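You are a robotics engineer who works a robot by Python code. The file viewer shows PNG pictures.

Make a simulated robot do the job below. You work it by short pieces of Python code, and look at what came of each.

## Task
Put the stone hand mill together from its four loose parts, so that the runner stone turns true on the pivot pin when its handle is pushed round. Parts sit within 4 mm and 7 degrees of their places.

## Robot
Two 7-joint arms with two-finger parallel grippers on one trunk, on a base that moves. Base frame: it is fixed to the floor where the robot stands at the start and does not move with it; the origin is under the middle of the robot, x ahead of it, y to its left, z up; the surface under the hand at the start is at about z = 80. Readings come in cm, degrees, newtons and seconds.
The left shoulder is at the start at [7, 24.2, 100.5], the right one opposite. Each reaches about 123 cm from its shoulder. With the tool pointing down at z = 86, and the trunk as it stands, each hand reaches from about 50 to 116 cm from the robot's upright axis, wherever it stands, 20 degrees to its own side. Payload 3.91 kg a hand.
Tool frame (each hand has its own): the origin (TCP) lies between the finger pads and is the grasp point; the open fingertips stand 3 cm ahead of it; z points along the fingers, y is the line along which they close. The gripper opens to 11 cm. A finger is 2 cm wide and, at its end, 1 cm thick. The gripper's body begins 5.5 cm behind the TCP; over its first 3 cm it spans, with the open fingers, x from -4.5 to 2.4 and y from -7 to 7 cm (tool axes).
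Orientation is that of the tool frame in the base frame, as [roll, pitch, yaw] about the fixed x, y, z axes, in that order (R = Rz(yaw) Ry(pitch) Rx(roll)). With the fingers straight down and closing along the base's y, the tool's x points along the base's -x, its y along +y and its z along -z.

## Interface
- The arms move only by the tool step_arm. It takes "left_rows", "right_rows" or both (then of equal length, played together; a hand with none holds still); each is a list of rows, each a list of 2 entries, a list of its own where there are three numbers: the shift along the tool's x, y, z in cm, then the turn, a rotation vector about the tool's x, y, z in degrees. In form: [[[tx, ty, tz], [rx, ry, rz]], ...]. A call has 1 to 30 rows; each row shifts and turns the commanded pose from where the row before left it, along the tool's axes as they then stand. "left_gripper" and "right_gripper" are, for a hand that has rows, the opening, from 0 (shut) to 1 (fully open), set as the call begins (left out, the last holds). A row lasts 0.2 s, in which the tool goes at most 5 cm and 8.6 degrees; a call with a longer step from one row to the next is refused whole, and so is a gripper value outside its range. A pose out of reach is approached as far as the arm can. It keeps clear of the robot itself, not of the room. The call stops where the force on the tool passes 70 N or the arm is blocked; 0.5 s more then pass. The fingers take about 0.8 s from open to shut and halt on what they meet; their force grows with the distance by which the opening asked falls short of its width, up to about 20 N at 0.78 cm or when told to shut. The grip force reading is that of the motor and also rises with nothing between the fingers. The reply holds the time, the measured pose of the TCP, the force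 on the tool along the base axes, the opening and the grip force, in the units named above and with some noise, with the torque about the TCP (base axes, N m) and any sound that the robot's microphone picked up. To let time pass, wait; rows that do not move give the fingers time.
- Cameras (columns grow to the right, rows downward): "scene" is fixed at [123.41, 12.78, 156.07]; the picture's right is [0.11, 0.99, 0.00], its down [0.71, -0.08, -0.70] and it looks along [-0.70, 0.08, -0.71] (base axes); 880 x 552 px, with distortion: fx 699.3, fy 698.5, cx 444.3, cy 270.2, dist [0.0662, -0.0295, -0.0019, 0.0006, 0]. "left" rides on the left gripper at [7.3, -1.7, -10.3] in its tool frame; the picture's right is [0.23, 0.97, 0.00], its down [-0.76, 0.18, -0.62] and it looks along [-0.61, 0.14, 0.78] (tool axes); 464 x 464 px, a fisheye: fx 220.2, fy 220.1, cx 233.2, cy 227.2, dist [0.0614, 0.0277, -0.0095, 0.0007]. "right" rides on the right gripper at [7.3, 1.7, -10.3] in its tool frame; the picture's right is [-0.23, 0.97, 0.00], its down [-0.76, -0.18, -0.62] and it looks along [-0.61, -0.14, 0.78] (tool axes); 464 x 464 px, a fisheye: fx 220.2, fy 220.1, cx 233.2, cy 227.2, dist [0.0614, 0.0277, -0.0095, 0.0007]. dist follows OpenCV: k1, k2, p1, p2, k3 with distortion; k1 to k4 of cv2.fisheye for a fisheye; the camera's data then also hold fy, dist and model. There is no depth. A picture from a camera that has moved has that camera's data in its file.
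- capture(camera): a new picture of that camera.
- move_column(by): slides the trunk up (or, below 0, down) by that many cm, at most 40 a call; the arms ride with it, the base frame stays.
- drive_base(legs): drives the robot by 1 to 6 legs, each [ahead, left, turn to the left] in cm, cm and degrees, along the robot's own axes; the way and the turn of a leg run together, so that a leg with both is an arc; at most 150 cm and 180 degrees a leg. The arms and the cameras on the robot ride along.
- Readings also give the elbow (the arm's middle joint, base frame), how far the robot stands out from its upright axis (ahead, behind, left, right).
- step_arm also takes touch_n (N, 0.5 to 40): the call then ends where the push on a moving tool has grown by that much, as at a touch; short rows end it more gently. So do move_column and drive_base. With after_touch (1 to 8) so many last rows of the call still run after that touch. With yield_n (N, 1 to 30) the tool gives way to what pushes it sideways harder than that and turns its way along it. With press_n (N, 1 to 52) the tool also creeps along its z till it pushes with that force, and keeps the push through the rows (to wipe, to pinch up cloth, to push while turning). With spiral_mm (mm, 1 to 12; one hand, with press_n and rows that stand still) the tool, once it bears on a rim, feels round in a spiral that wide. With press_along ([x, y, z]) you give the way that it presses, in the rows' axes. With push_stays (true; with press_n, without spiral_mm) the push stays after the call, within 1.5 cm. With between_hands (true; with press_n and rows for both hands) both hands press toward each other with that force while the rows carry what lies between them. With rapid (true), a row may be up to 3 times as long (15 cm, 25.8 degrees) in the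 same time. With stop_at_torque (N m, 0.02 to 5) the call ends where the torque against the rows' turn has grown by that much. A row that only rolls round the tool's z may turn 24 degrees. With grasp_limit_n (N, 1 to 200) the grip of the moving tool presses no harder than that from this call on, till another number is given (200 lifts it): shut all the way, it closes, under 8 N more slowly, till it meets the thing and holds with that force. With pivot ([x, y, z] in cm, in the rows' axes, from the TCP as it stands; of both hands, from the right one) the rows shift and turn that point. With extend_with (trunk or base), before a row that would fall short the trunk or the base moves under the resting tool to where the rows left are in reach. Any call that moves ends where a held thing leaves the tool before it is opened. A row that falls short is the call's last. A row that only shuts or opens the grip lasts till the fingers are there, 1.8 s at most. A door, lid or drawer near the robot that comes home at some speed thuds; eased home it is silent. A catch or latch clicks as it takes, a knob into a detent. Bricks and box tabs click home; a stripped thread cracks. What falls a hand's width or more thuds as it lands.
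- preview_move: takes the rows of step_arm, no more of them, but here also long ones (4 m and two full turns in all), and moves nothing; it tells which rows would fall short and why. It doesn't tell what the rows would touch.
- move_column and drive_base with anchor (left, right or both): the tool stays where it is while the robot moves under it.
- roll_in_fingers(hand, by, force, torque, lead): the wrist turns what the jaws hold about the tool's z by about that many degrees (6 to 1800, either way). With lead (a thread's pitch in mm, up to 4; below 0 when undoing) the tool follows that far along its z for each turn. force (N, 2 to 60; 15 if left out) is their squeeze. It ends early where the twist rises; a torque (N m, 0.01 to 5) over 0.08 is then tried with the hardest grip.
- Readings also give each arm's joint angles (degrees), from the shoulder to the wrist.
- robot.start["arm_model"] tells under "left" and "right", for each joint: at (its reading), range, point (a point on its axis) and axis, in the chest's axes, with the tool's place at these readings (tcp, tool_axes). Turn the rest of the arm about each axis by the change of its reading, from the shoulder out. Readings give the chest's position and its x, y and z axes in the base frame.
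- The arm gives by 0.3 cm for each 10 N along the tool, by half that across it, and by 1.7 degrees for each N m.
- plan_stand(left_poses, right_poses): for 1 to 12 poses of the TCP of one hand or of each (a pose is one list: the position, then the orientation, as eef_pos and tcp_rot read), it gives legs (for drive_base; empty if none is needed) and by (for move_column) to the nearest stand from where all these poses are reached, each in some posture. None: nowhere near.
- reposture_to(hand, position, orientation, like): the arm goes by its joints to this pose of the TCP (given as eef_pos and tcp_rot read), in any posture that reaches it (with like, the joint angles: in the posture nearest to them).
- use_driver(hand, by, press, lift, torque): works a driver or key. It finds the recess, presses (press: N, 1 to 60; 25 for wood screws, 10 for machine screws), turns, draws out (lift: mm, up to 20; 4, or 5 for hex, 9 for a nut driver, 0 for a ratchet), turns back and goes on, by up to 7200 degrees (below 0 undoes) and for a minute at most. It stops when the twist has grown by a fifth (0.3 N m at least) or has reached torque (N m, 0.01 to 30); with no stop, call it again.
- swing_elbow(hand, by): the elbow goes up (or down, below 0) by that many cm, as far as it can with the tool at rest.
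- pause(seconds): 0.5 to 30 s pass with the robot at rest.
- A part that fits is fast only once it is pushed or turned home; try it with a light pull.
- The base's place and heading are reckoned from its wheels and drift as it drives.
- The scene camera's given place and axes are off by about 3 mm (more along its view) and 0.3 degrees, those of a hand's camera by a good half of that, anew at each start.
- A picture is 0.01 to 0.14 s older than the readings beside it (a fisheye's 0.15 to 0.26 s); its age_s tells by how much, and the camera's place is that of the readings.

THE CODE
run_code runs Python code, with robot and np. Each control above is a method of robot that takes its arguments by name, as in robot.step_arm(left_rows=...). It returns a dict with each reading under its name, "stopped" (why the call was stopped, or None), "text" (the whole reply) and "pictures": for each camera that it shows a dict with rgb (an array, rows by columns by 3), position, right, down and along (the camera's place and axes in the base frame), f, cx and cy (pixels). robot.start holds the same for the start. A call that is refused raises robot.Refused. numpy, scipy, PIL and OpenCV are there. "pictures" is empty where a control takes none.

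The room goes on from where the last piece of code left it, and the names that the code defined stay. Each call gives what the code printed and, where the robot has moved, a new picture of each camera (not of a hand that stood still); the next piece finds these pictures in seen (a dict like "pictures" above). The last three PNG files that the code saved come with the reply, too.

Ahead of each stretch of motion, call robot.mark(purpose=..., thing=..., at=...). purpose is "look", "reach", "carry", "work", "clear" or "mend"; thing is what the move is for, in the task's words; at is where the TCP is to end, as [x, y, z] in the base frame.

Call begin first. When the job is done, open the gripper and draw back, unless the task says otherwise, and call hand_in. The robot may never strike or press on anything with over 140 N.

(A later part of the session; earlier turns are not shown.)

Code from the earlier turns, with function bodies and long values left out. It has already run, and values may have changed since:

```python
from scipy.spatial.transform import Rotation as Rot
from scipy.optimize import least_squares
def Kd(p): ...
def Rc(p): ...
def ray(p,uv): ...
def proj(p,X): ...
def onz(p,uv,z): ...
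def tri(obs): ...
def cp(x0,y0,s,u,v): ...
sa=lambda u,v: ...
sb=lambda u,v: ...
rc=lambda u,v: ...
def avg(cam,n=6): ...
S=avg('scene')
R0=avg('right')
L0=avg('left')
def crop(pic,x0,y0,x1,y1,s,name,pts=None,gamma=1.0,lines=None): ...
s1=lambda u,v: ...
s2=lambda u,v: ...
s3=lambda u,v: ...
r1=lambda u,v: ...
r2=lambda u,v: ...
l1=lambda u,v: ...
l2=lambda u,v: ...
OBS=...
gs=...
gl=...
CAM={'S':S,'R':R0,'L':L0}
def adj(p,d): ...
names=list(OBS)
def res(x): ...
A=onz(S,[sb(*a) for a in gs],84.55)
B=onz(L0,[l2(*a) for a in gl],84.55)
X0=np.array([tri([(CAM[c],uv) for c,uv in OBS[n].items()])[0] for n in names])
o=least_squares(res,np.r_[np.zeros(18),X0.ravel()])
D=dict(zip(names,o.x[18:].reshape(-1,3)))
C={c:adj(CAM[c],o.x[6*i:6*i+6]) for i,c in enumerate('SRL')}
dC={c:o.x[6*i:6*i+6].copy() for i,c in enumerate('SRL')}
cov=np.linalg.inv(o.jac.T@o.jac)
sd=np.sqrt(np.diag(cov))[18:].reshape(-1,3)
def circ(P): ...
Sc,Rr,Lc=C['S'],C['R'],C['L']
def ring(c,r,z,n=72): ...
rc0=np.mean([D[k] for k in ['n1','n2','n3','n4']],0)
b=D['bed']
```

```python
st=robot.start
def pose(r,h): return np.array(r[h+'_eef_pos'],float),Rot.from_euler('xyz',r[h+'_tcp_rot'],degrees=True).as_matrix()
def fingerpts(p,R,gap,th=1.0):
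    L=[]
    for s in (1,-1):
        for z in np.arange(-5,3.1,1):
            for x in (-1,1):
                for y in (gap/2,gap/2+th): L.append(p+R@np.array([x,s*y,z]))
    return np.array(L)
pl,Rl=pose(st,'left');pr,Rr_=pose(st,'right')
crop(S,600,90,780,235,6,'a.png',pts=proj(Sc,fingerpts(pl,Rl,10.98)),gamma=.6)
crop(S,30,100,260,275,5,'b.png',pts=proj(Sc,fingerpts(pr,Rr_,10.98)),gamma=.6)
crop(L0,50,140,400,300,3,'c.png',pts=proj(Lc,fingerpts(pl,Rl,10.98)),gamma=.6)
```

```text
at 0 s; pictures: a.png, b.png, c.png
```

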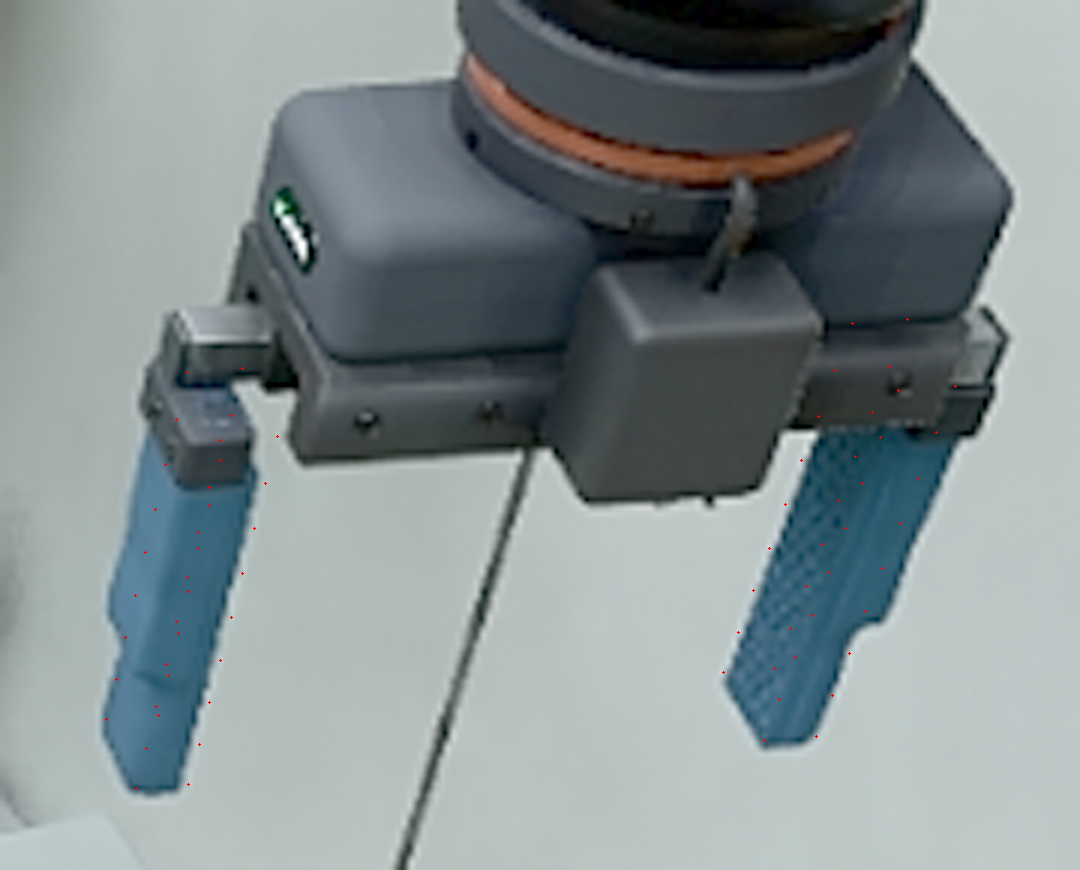

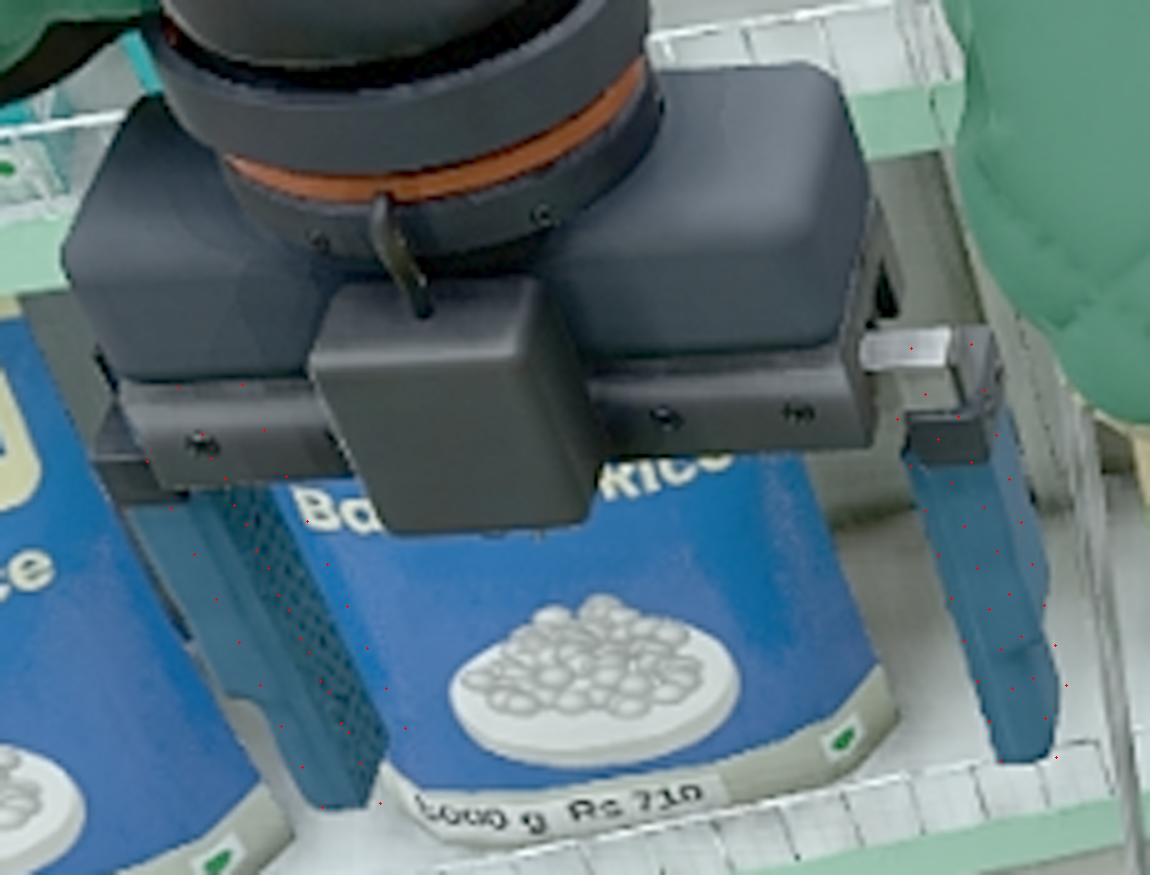

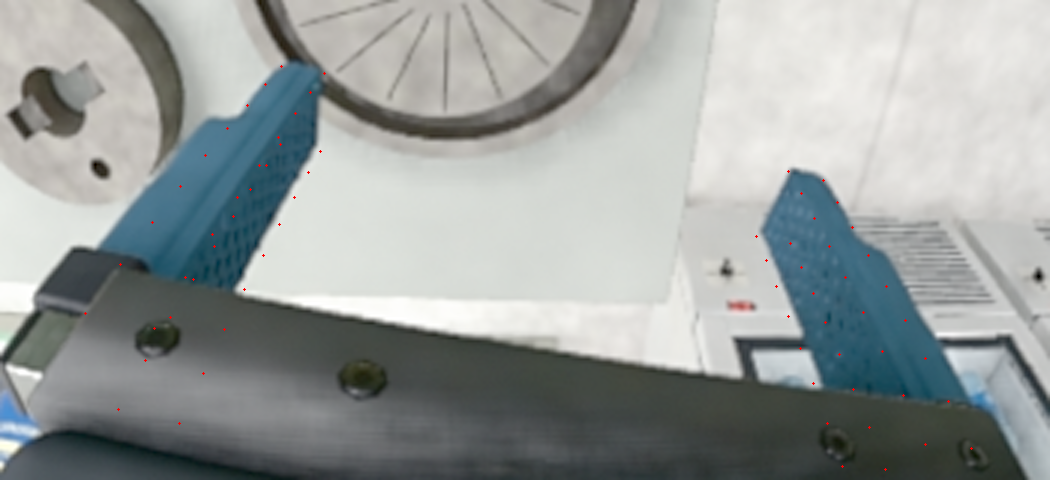

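```python
crop(L0,232,0,464,300,4,'a.png')
crop(S,560,0,880,552,2,'b.png')
crop(R0,0,20,260,330,3,'c.png')
print(onz(Lc,[(363,10),(351,94),(440,120),(463,130)],0))
print(onz(Sc,[(620,226),(824,502),(177,325)],79.8))
print(onz(Sc,[(592,213),(805,470),(880,440),(655,272),(687,165)],0))
```

```text
[[  7.39  94.57   0.  ]
 [ 49.21 104.12   0.  ]
 [ 37.11 170.51   0.  ]
 [ 33.2  195.76   0.  ]]
[[ 41.21  50.22  79.8 ]
 [ 89.97  59.65  79.8 ]
 [ 55.02 -18.26  79.8 ]]
[[-52.21  81.8    0.  ]
 [ 46.73 108.12   0.  ]
 [ 40.64 130.11   0.  ]
 [-22.44  94.03   0.  ]
 [-74.5  122.66   0.  ]]
at 0 s; pictures: a.png, b.png, c.png
```

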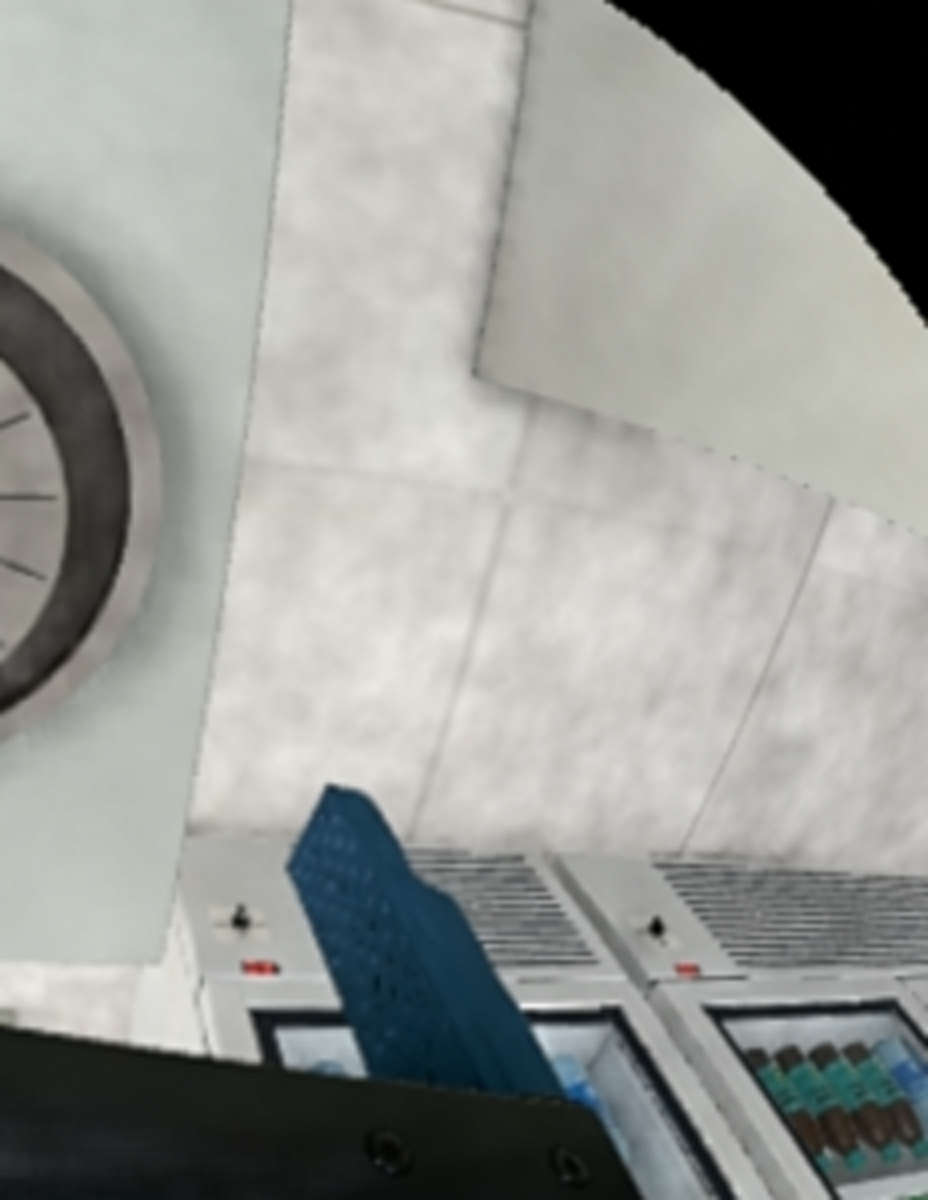

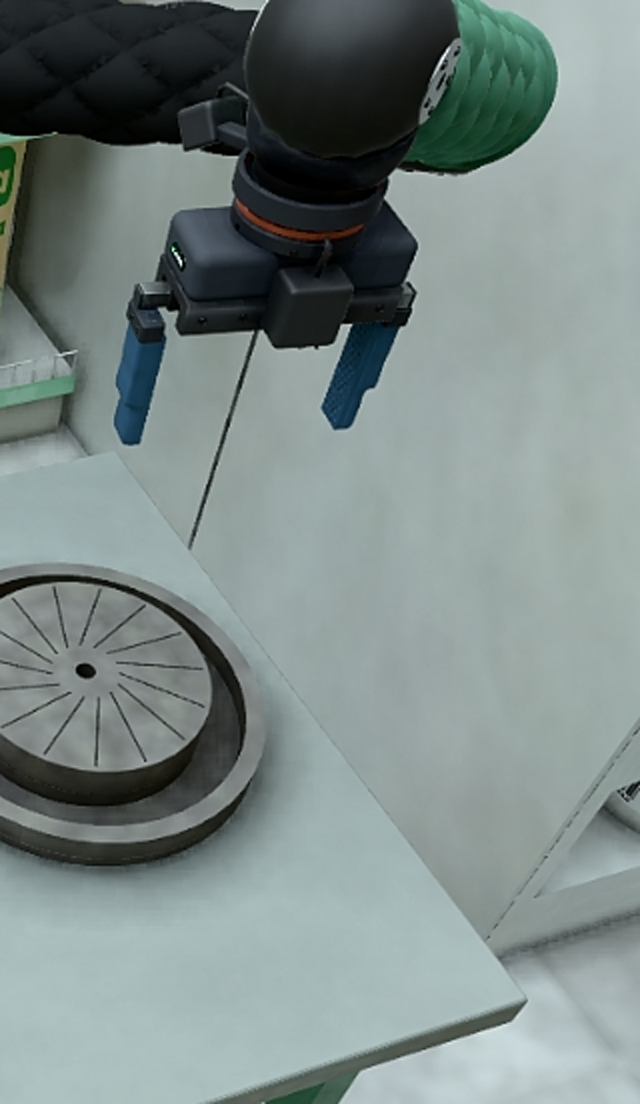

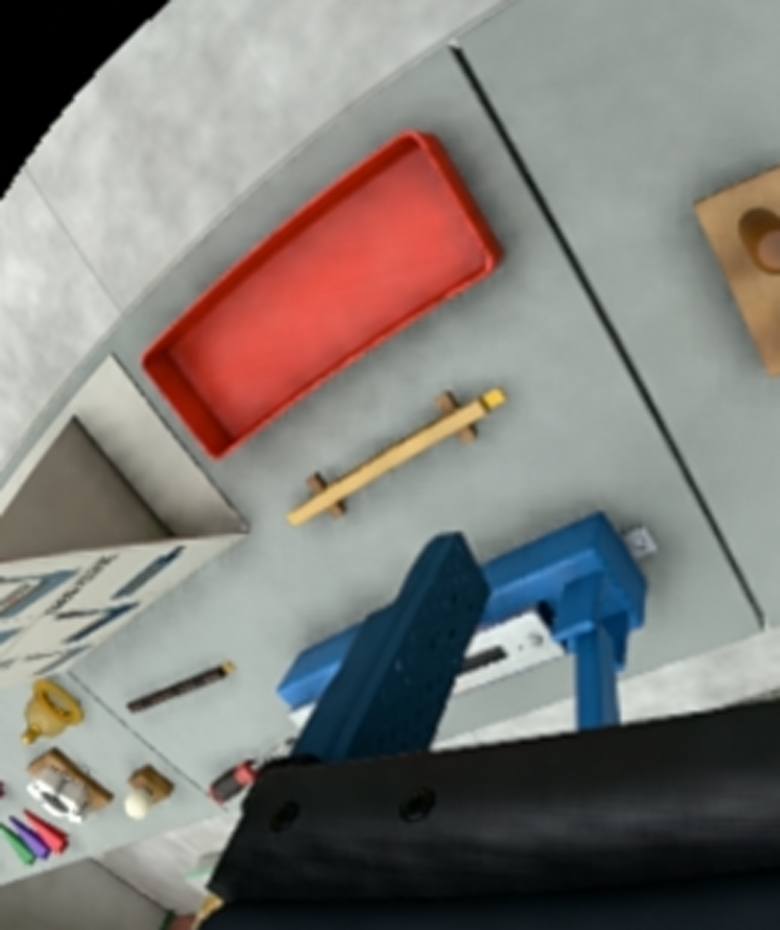

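```python
from scipy.spatial.transform import Slerp
def Rdown(yaw):  # yaw 0: fingers down, closing along base y
    return Rot.from_euler('z',yaw,degrees=True).as_matrix()@np.diag([-1.,1,-1])
def blend(pts,rad):
    pts=[np.array(p,float) for p in pts]; out=[pts[0]]
    if np.isscalar(rad): rad=[rad]*len(pts)
    for i in range(1,len(pts)-1):
        a,b,c=pts[i-1:i+2]; la,lc=np.linalg.norm(b-a),np.linalg.norm(c-b)
        ra=min(rad[i-1],la*(1 if i==1 else .5)*.999); rc_=min(rad[i-1],lc*(1 if i==len(pts)-2 else .5)*.999)
        A=b+(a-b)/la*ra; Cc=b+(c-b)/lc*rc_
        for t in np.linspace(0,1,20): out.append((1-t)**2*A+2*t*(1-t)*b+t*t*Cc)
    out.append(pts[-1]); return np.array(out)
def plan(p0,R0,wps,R1=None,rad=5,vmax=4.0,n=None,rspan=(0,1),acc=1.2):
    P=blend([p0]+list(wps),rad); s=np.r_[0,np.cumsum(np.linalg.norm(np.diff(P,axis=0),axis=1))]; Ltot=s[-1]
    R1=R0 if R1 is None else R1
    rv=Rot.from_matrix(R0.T@R1).as_rotvec(); ang=np.degrees(np.linalg.norm(rv))
    def prof(n):
        k=np.arange(n); w=np.minimum(np.minimum((k+.6)*acc,(n-k-.4)*acc),vmax); return w
    if n is None:
        n=1
        while prof(n).sum()<Ltot or n*(rspan[1]-rspan[0])*4.5<ang: n+=1
    w=prof(n); u=np.cumsum(w)/w.sum()
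    poses=[]
    for x in u:
        p=np.array([np.interp(x*Ltot,s,P[:,j]) for j in range(3)])
        f=np.clip((x-rspan[0])/(rspan[1]-rspan[0]),0,1)
        poses.append((p,R0@Rot.from_rotvec(rv*f).as_matrix()))
    return poses
def torows(p,R,poses):
    rows=[]
    for q,Q in poses:
        rows.append([[float(x) for x in R.T@(q-p)],[float(x) for x in np.degrees(Rot.from_matrix(R.T@Q).as_rotvec())]]); p,R=q,Q
    return rows
last=robot.start
def show(r,hs=('left','right')):
    print('t',r['clock'],'stopped:',r['stopped'])
    for h in hs: print(h,r[h+'_eef_pos'],r[h+'_tcp_rot'],'F',r[h+'_force'],'T',r[h+'_torque'],'gap',r[h+'_finger_gap'],'gf',r[h+'_grip_force'],'q',r[h+'_joint angles'],'el',r[h+'_elbow'])
    ex=[l for l in r['text'].split('\n') if not any(l.startswith(k) for k in ('left_','right_','clock','trunk travel','robot x','stands out','chest'))]
    print(ex)
p,R=pose(last,'right')
poses=[(np.array(x,float),Rdown(0)) for x in [(76.9,-2.2,96),(76.9,-2.2,88.6),(76.9,-2.2,96),(72,20,98),(67.2,39.5,96),(67.2,39.5,89)]]
print(robot.preview_move(right_rows=torows(p,R,poses))['text'])
p,R=pose(last,'left')
poses=[(np.array(x,float),Rdown(a)) for x,a in [((66,66,102),0),((81.5,20.2,95),-25),((81.5,20.2,83.3),-25),((81.5,20.2,95),-25),((69.4,44.3,95),-25),((69.4,44.3,88),-25),((69.4,44.3,98),-25),((61.8,13.7,92),0),((61.8,13.7,83.5),0),((61.8,13.7,95),0),((67.2,39.5,95),-57)]]
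print(robot.preview_move(left_rows=torows(p,R,poses))['text'])
```

```text
right hand would fall short: row 5, 6 (row 5: the arm would meet the other arm; short by 5.0 cm and 0.0 degrees; the last pose is in reach with the trunk moved by 10.0 cm; with extend_with the robot looks for a place from which the rows are in reach)
every row is in reach
at 0 s; pictures: scene
```

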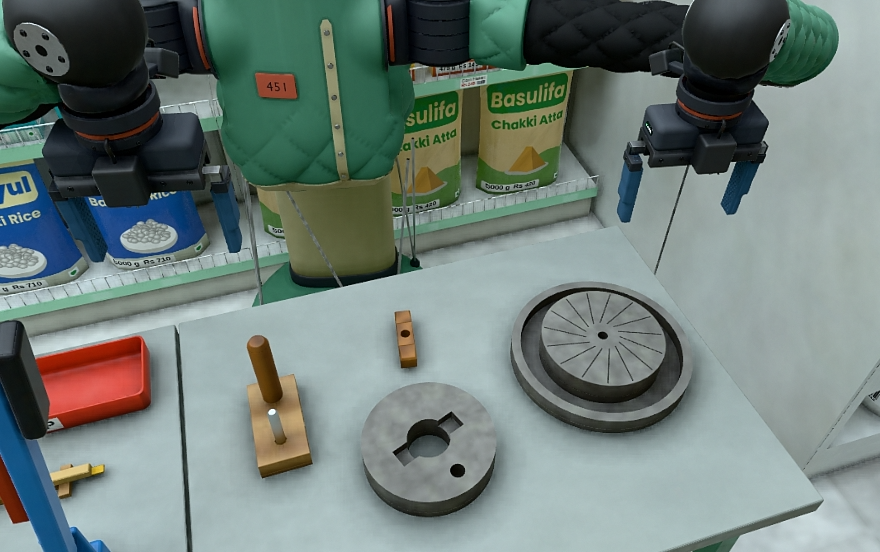

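```python
CMD={h:pose(last,h) for h in ('left','right')}
def go(left=None,right=None,**kw):
    global last
    a={}
    n=max(len(x) for x in (left,right) if x is not None)
    for h,ps in (('left',left),('right',right)):
        if ps is None: continue
        ps=list(ps)+[ps[-1]]*(n-len(ps))
        a[h+'_rows']=torows(*CMD[h],ps)
    r=robot.step_arm(**a,**kw); last=r
    for h,ps in (('left',left),('right',right)):
        if ps is None: continue
        CMD[h]=ps[-1] if (r['stopped'] is None and 'press_n' not in kw and 'yield_n' not in kw) else pose(r,h)
    show(r,[h for h,ps in (('left',left),('right',right)) if ps is not None]); return r
robot.mark(purpose='reach',thing='pivot pin',at=[76.9,-2.2,92.6])
pr_=plan(*CMD['right'],[(76.9,-2.2,100),(76.9,-2.2,92.6)],Rdown(0),rad=6)
pl_=plan(*CMD['left'],[(68,63,102)],Rdown(-25),n=len(pr_))
print(len(pr_))
r=go(left=pl_,right=pr_,right_gripper=0.35)
```

```text
9
t 3.0 stopped: None
left [67.89, 62.82, 102.2] [-179.9, -0.2, 155.1] F [0.8, -0.8, 1.0] T [-0.03, -0.02, 0.02] gap 10.98 gf 0.0 q [97.3, 76.8, -74.9, 97.3, 94.5, -111.6, -3.2] el [22.78, 76.23, 103.44]
right [76.88, -2.49, 92.78] [179.8, 0.1, -180.0] F [0.7, 0.5, -0.2] T [0.01, 0.02, -0.01] gap 3.88 gf 0.1 q [101.0, 30.0, -91.0, 99.1, -80.4, 92.4, -110.7] el [54.83, -48.27, 109.29]
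["left joints allow a turn about the tool's z of: [160.0, -170.0]", "right joints allow a turn about the tool's z of: [300.0, -60.0]"]
at 3 s; pictures: scene, right, left
```

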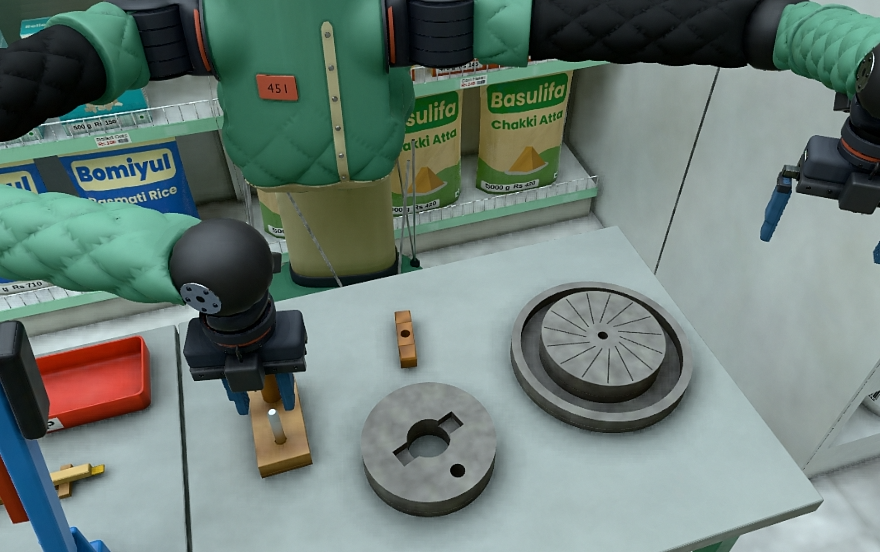

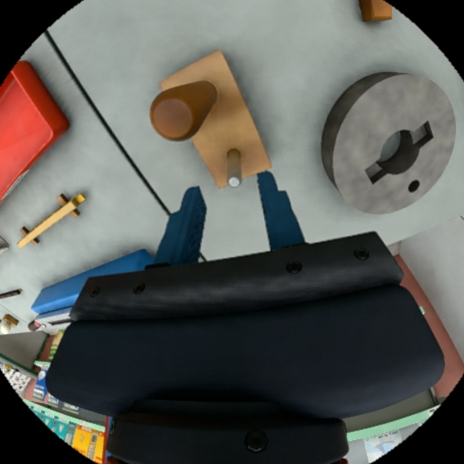

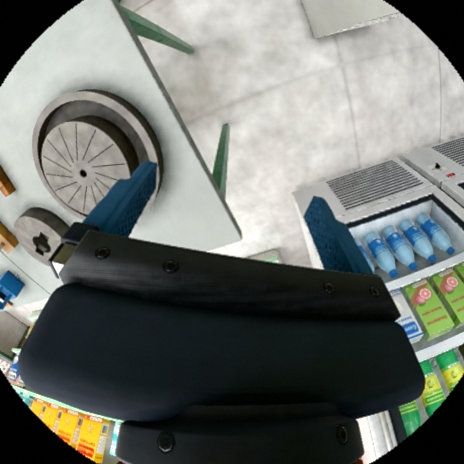

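```python
def snap(cam,n=4):
    global last
    rs=[robot.capture(camera=cam) for i in range(n)]
    ps=[p['pictures'][cam] for p in rs]
    q=dict(ps[-1]); q['rgb']=np.clip(np.mean([p['rgb'].astype(float) for p in ps],0)+.5,0,255).astype(np.uint8)
    for k in ['position','right','down','along']: q[k]=np.mean([p[k] for p in ps],0)
    q['raw']=dict(q); q['rs']=rs
    return adj(q,dC[{'scene':'S','right':'R','left':'L'}[cam]])
S1=snap('scene');R1=snap('right');L1=snap('left')
print(R1['rs'][-1].keys()); print(R1['rs'][-1]['text'])
p,R=pose(last,'right')
crop(R1,140,40,310,250,5,'a.png',pts=proj(R1,np.r_[fingerpts(p,R,3.88),[D[k] for k in ['pin','han','k1','k2','k3','k4']]]),gamma=.7)
crop(S1,210,360,330,485,8,'b.png',pts=proj(S1,np.r_[fingerpts(p,R,3.88),[D[k] for k in ['pin','han','k1','k2','k3','k4']]]),gamma=.7)
crop(L1,20,80,170,270,5,'c.png',pts=proj(L1,[D[k] for k in names]),gamma=.7)
```

```text
dict_keys(['stopped', 'text', 'taken', 'pictures'])
taken
at 3 s; pictures: a.png, b.png, c.png
```

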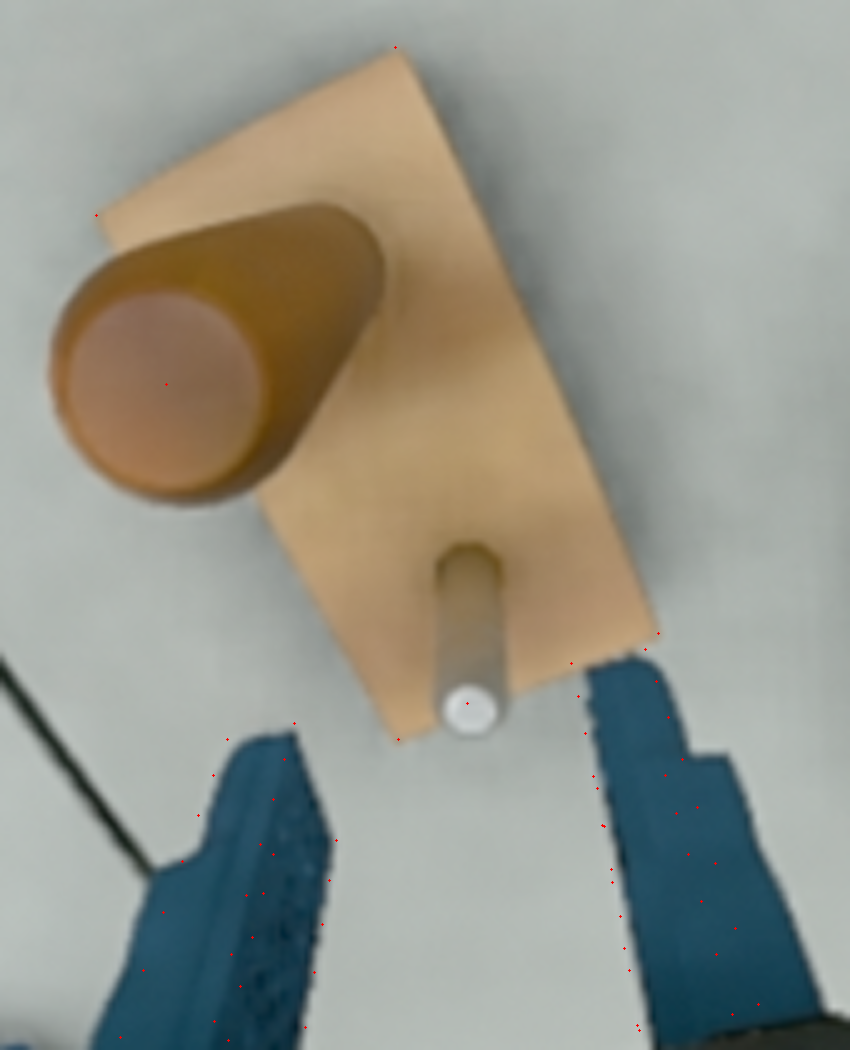

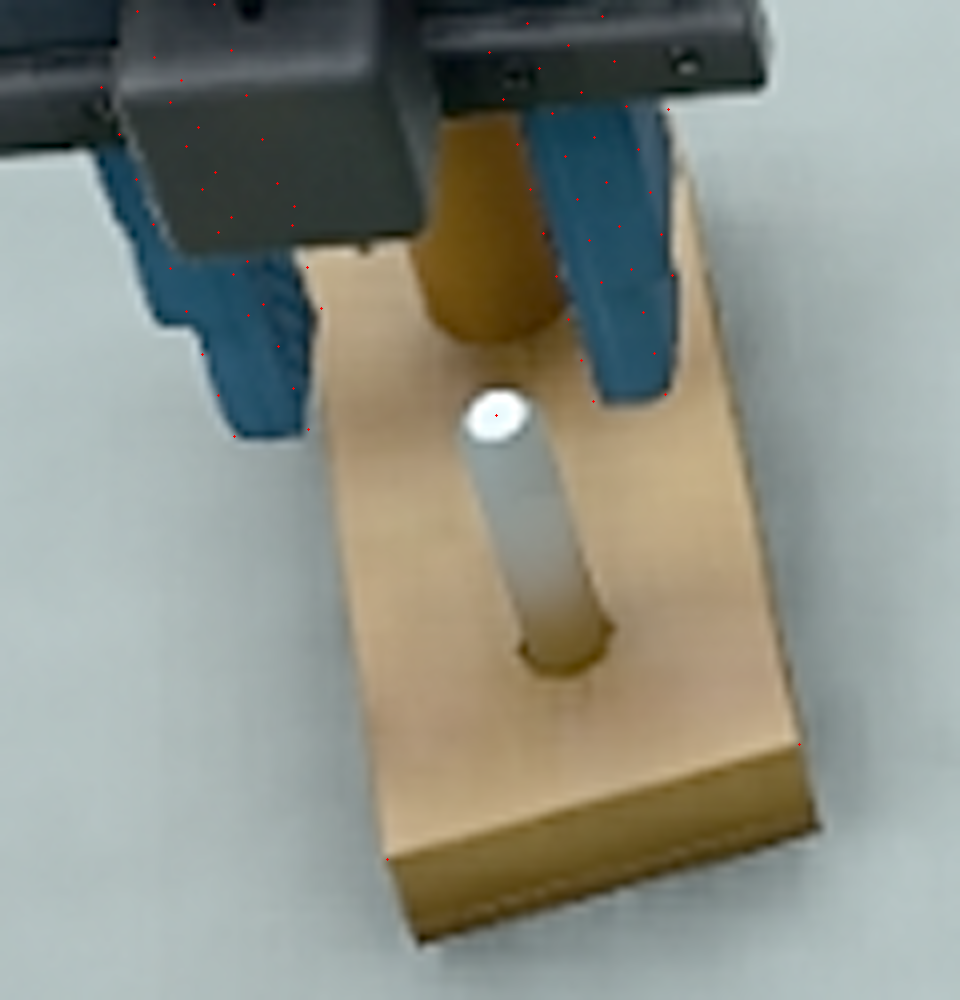

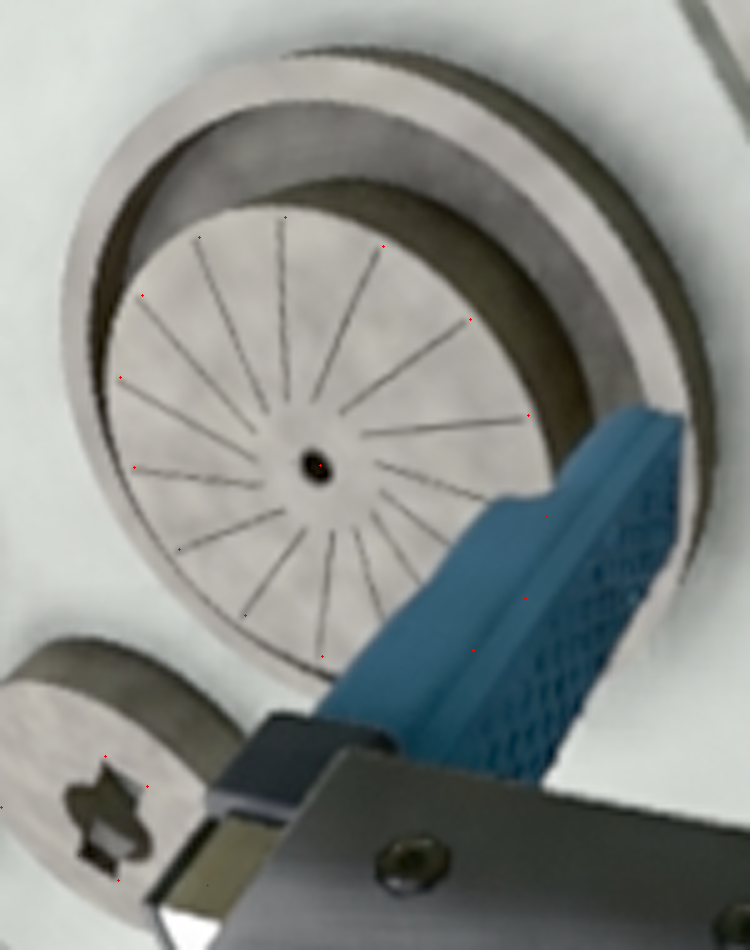

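```python
CMD['right']=pose(last,'right')
robot.mark(purpose='reach',thing='pivot pin',at=[76.95,-2.2,88.6])
r=go(right=plan(*CMD['right'],[(76.95,-2.2,88.6)],Rdown(0),vmax=1.6))
r=go(right=[CMD['right']],right_gripper=0)
```

```text
t 4.3 stopped: None
right [76.97, -1.97, 88.85] [179.9, 0.1, -180.0] F [0.4, 0.1, -0.4] T [0.0, -0.03, -0.01] gap 3.88 gf 0.0 q [98.5, 29.9, -92.1, 99.8, -82.9, 90.4, -110.2] el [55.08, -48.05, 107.44]
["right joints allow a turn about the tool's z of: [300.0, -60.0]"]
t 5.0 stopped: None
right [76.95, -2.14, 88.54] [179.9, 0.1, -180.0] F [0.3, -0.4, 0.5] T [0.02, -0.02, 0.0] gap 1.14 gf 20.0 q [98.5, 29.9, -92.2, 99.7, -82.9, 90.4, -110.2] el [55.29, -48.21, 107.13]
["right joints allow a turn about the tool's z of: [300.0, -60.0]"]
at 5 s; pictures: scene, right
```

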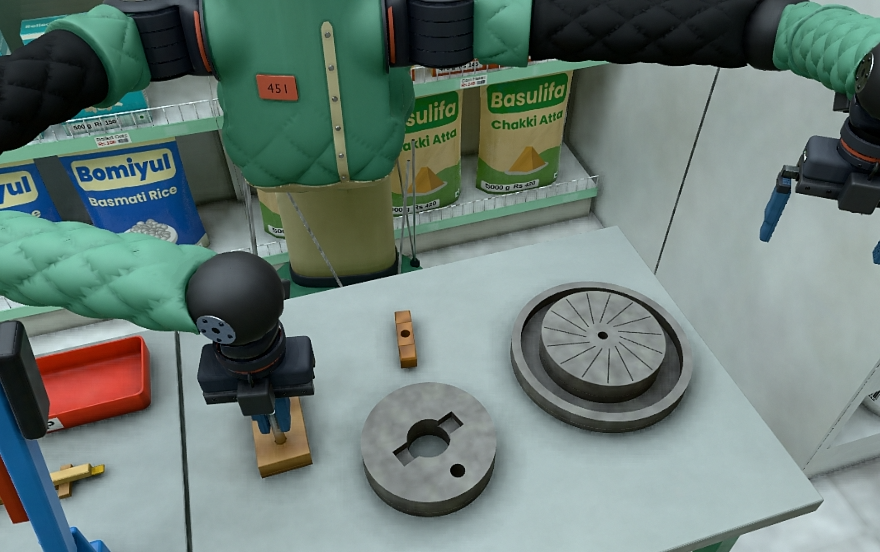

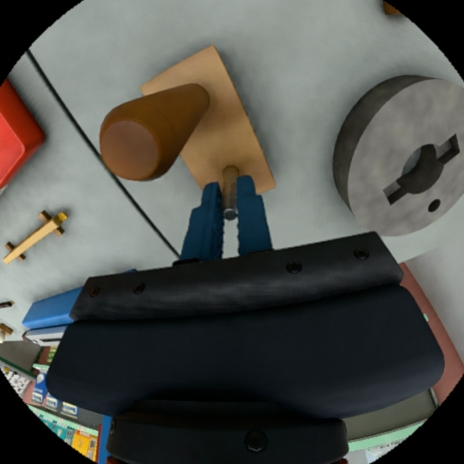

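```python
tgt=np.array([67.2,39.52,94.8])
ps=plan(*CMD['right'],[(76.95,-2.2,97.6),(67.2,39.52,97.6),tgt],Rdown(0),rad=[4.5,3],acc=1.0)
pv=robot.preview_move(right_rows=torows(*CMD['right'],ps))['text'];print(len(ps),pv)
if 'every row' in pv:
    robot.mark(purpose='carry',thing='pivot pin',at=list(tgt))
    r=go(right=ps+[ps[-1]]*2)
```

```text
17 every row is in reach
t 9.0 stopped: None
right [67.06, 39.75, 94.83] [179.9, 0.1, -180.0] F [0.9, 0.3, -0.4] T [0.0, -0.02, -0.01] gap 1.14 gf 20.2 q [102.8, -10.9, -89.2, 73.8, -78.0, 91.5, -95.0] el [58.25, -10.29, 112.47]
["right joints allow a turn about the tool's z of: [280.0, -70.0]"]
at 9 s; pictures: scene, right
```

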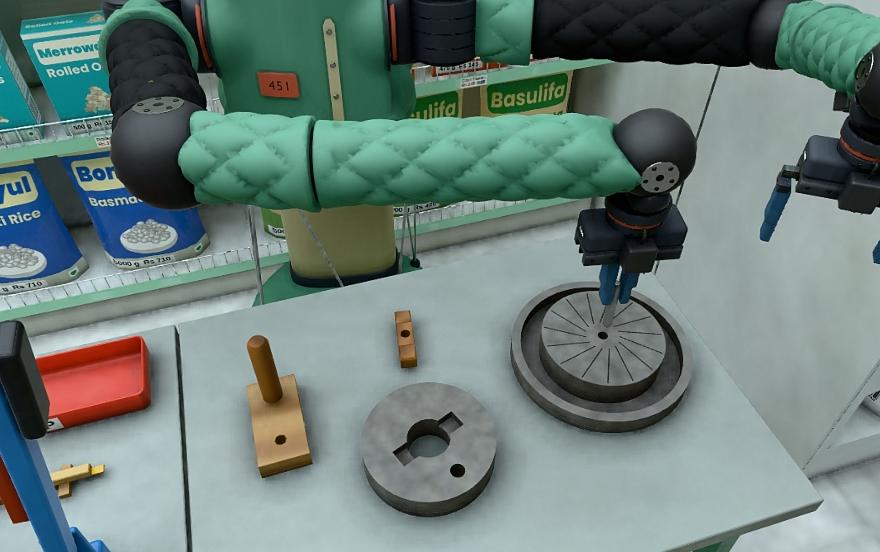

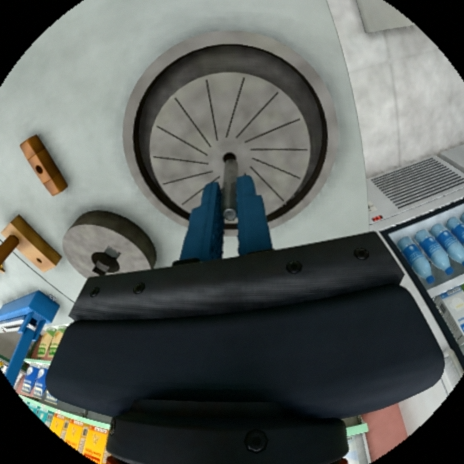

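```python
S2=snap('scene');R2=snap('right');L2=snap('left')
def tcp_from(pic,h):
    # tool pose implied by the camera's given place
    ref={'right':(R0,'right'),'left':(L0,'left')}[h][0]; p0,Q0=pose(robot.start,h)
    Rt=Q0.T@Rc(ref); tt=Q0.T@(ref['position']-p0)
    raw=pic['raw']; Q=Rc(raw)@Rt.T
    return raw['position']-Q@tt,Q
p,R=tcp_from(R2,'right');print(p,Rot.from_matrix(R).as_euler('xyz',degrees=True))
b=D['bed']
ax=np.array([[b[0],b[1],z] for z in np.arange(84.66,95,1)])
crop(S2,580,285,635,350,14,'a.png',pts=proj(S2,ax),gamma=.9)
crop(R2,195,135,265,230,10,'b.png',pts=proj(R2,ax),gamma=.7)
crop(L2,20,130,120,210,10,'c.png',pts=proj(L2,ax),gamma=.9)
```

```text
[67.03 39.93 94.79] [-179.84    0.04  179.9 ]
at 9 s; pictures: a.png, b.png, c.png
```

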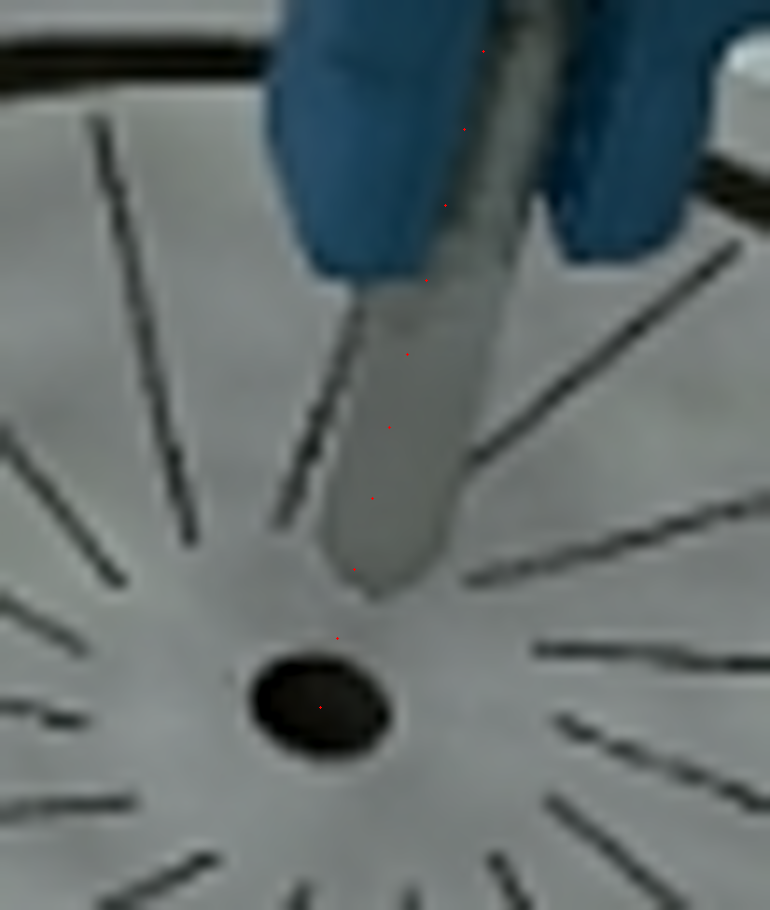

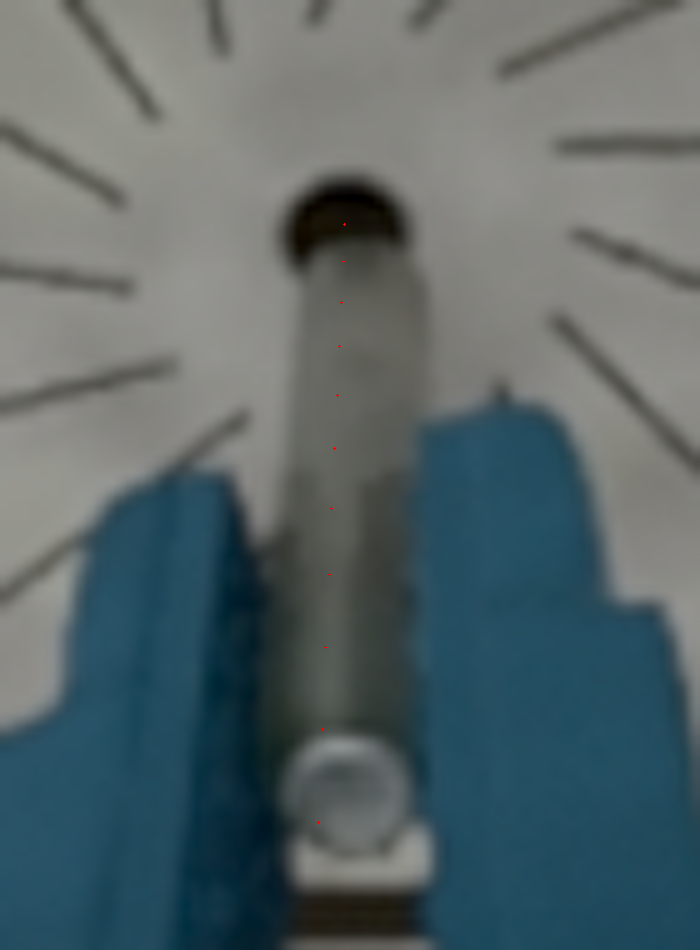

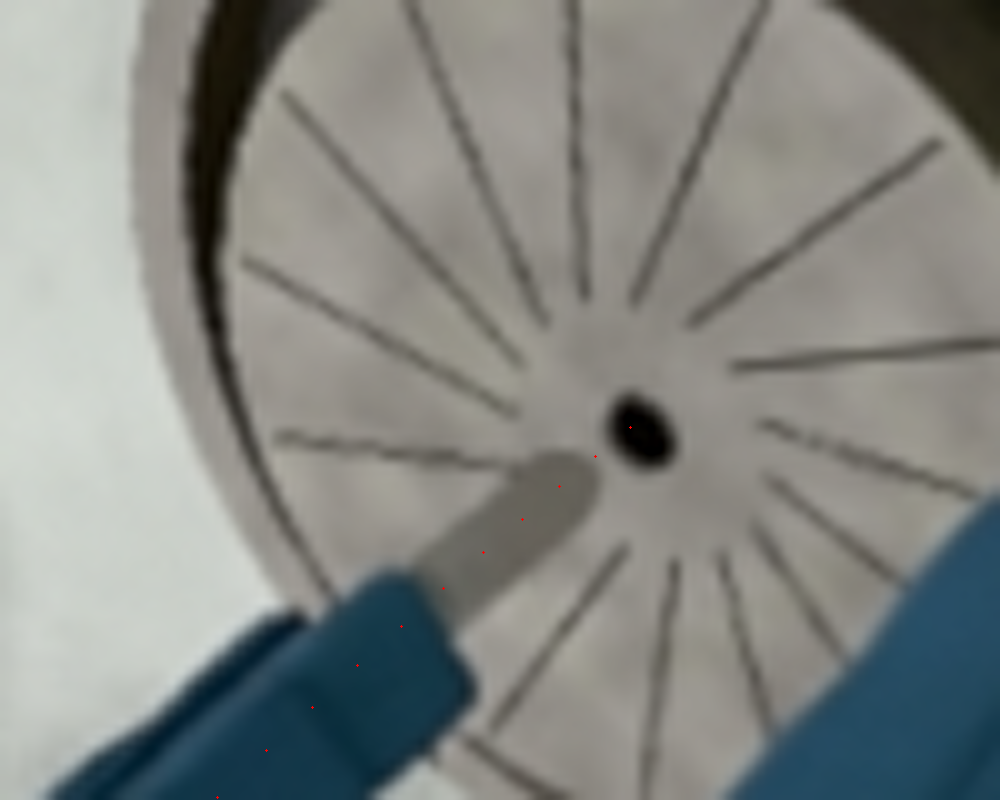

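```python
def anchor(pic,X,uv):
    # shift the camera so that known point X falls on pixel uv
    q=dict(pic); r=ray(pic,uv)[0]; d=np.array(X)-pic['position']; q['position']=pic['position']+(d-r*(d@r)); return q
fs=lambda u,v:cp(580,285,14,u,v); fr=lambda u,v:cp(195,135,10,u,v); fl=lambda u,v:cp(20,130,10,u,v)
Sa=anchor(S2,b,fs(321,706));Ra=anchor(R2,b,fr(345,232));La=anchor(L2,b,fl(642,431))
print(Ra['position']-R2['position'],La['position']-L2['position'])
print(tri([(Sa,fs(385,538)),(Ra,fr(364,297)),(La,fl(557,491))]))
print(onz(Ra,fr(347,794),94.45), onz(Sa,fs(432,345),89.8))
print(last['chest position'],robot.start['chest position'],last['chest axes'],last['robot x, y, heading'])
```

```text
[-0.07  0.01 -0.03] [-0.14 -0.11  0.07]
(array([67.04, 39.73, 87.01]), [array([-0.4, -0.6]), array([-0.3,  0.7]), array([ 0.7, -0.2])])
[[67.09 39.71 94.45]] [[67.24 39.69 89.8 ]]
[0.81, 0.59, 100.51] [0.91, 0.32, 100.44] [[1.0, 0.0002, -0.0089], [-0.0002, 1.0, -0.0068], [0.0089, 0.0068, 0.9999]] [-0.03, -0.21, 0.3]
at 9 s; pictures: none, as the robot has not moved
```

```python
p,R=CMD['right']
d=np.array([0.13,-0.2,0])
ps=[(p+d*.7+[0,0,-.5],R)]+[(p+d+[0,0,-z],R) for z in np.arange(1.0,6.6,.5)]
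robot.mark(purpose='carry',thing='pivot pin',at=[67.2,39.52,89.0])
r=go(right=ps,touch_n=6)
```

```text
t 11.5 stopped: stopped in row 10 (right hand): the force on the tool changed by as much as was asked; the commanded pose now lies on the row's line, as far along as the tool got
right [67.25, 39.45, 90.53] [179.8, 0.0, 180.0] F [0.1, 3.7, 0.1] T [0.23, -0.02, 0.01] gap 1.14 gf 19.7 q [100.8, -10.3, -91.4, 75.3, -79.4, 88.7, -94.6] el [58.6, -10.51, 110.51]
["right joints allow a turn about the tool's z of: [280.0, -70.0]", "stopped in row 10 (right hand): the force on the tool changed by as much as was asked; the commanded pose now lies on the row's line, as far along as the tool got"]
at 12 s; pictures: scene, right
```

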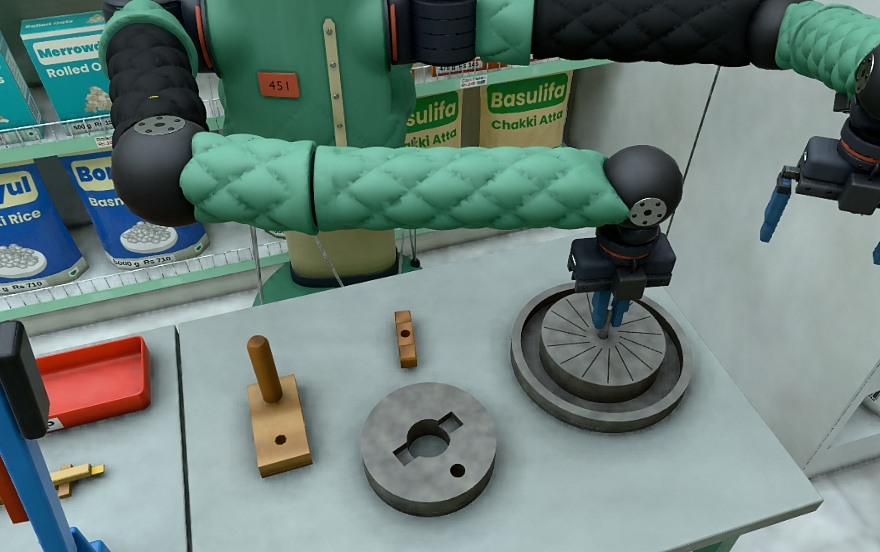

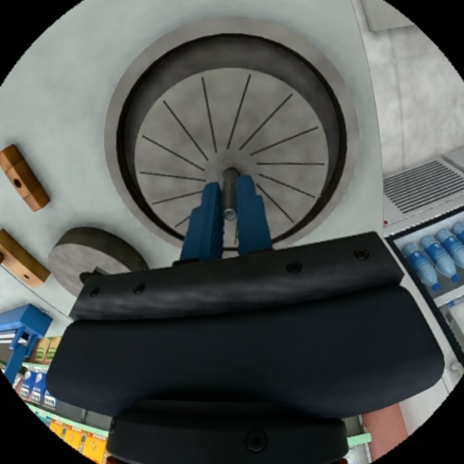

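```python
p,R=CMD['right']
d=np.array([0,0.12,0])
ps=[(p+d+[0,0,-z],R) for z in np.arange(0.2,2.5,.3)]
robot.mark(purpose='work',thing='pivot pin',at=[67.2,39.55,89.0])
r=go(right=ps,touch_n=12)
```

```text
t 12.8 stopped: stopped in row 4 (right hand): the force on the tool changed by as much as was asked; the commanded pose now lies on the row's line, as far along as the tool got
right [67.3, 39.54, 90.72] [-179.7, -0.1, 179.9] F [-0.8, -0.4, -0.3] T [-0.06, 0.0, 0.0] gap 1.14 gf 20.3 q [100.8, -10.8, -91.6, 74.6, -79.3, 89.2, -94.7] el [58.56, -10.34, 110.41]
["right joints allow a turn about the tool's z of: [280.0, -70.0]", "stopped in row 4 (right hand): the force on the tool changed by as much as was asked; the commanded pose now lies on the row's line, as far along as the tool got"]
at 13 s; pictures: scene
```

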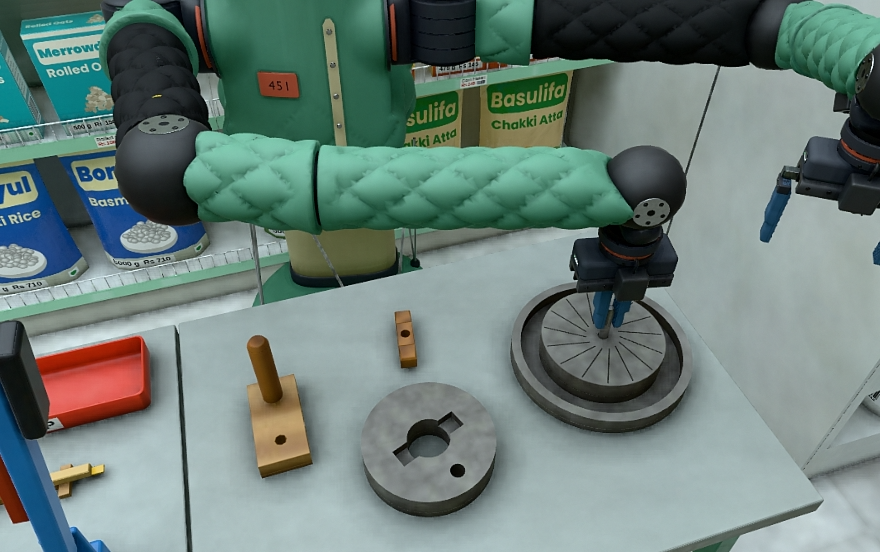

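```python
Rb=snap('right')
robot.mark(purpose='work',thing='pivot pin',at=[67.25,39.55,90.4])
r=go(right=[CMD['right']]*5,press_n=22)
Ra_=snap('right');S3=snap('scene')
crop(Rb,195,135,265,230,8,'a.png',gamma=.7);crop(Ra_,195,135,265,230,8,'b.png',gamma=.7)
crop(S3,580,285,635,350,12,'c.png',pts=proj(S3,ax),gamma=.9)
```

```text
t 13.9 stopped: None
right [67.31, 39.61, 90.24] [-179.6, 0.2, 179.9] F [-0.5, -3.6, 17.5] T [-0.3, 0.05, 0.01] gap 1.11 gf 19.6 q [100.6, -11.0, -91.8, 74.3, -79.5, 89.2, -94.9] el [58.6, -10.21, 109.92]
["right joints allow a turn about the tool's z of: [280.0, -70.0]"]
at 14 s; pictures: scene, right, a.png, b.png, c.png
```

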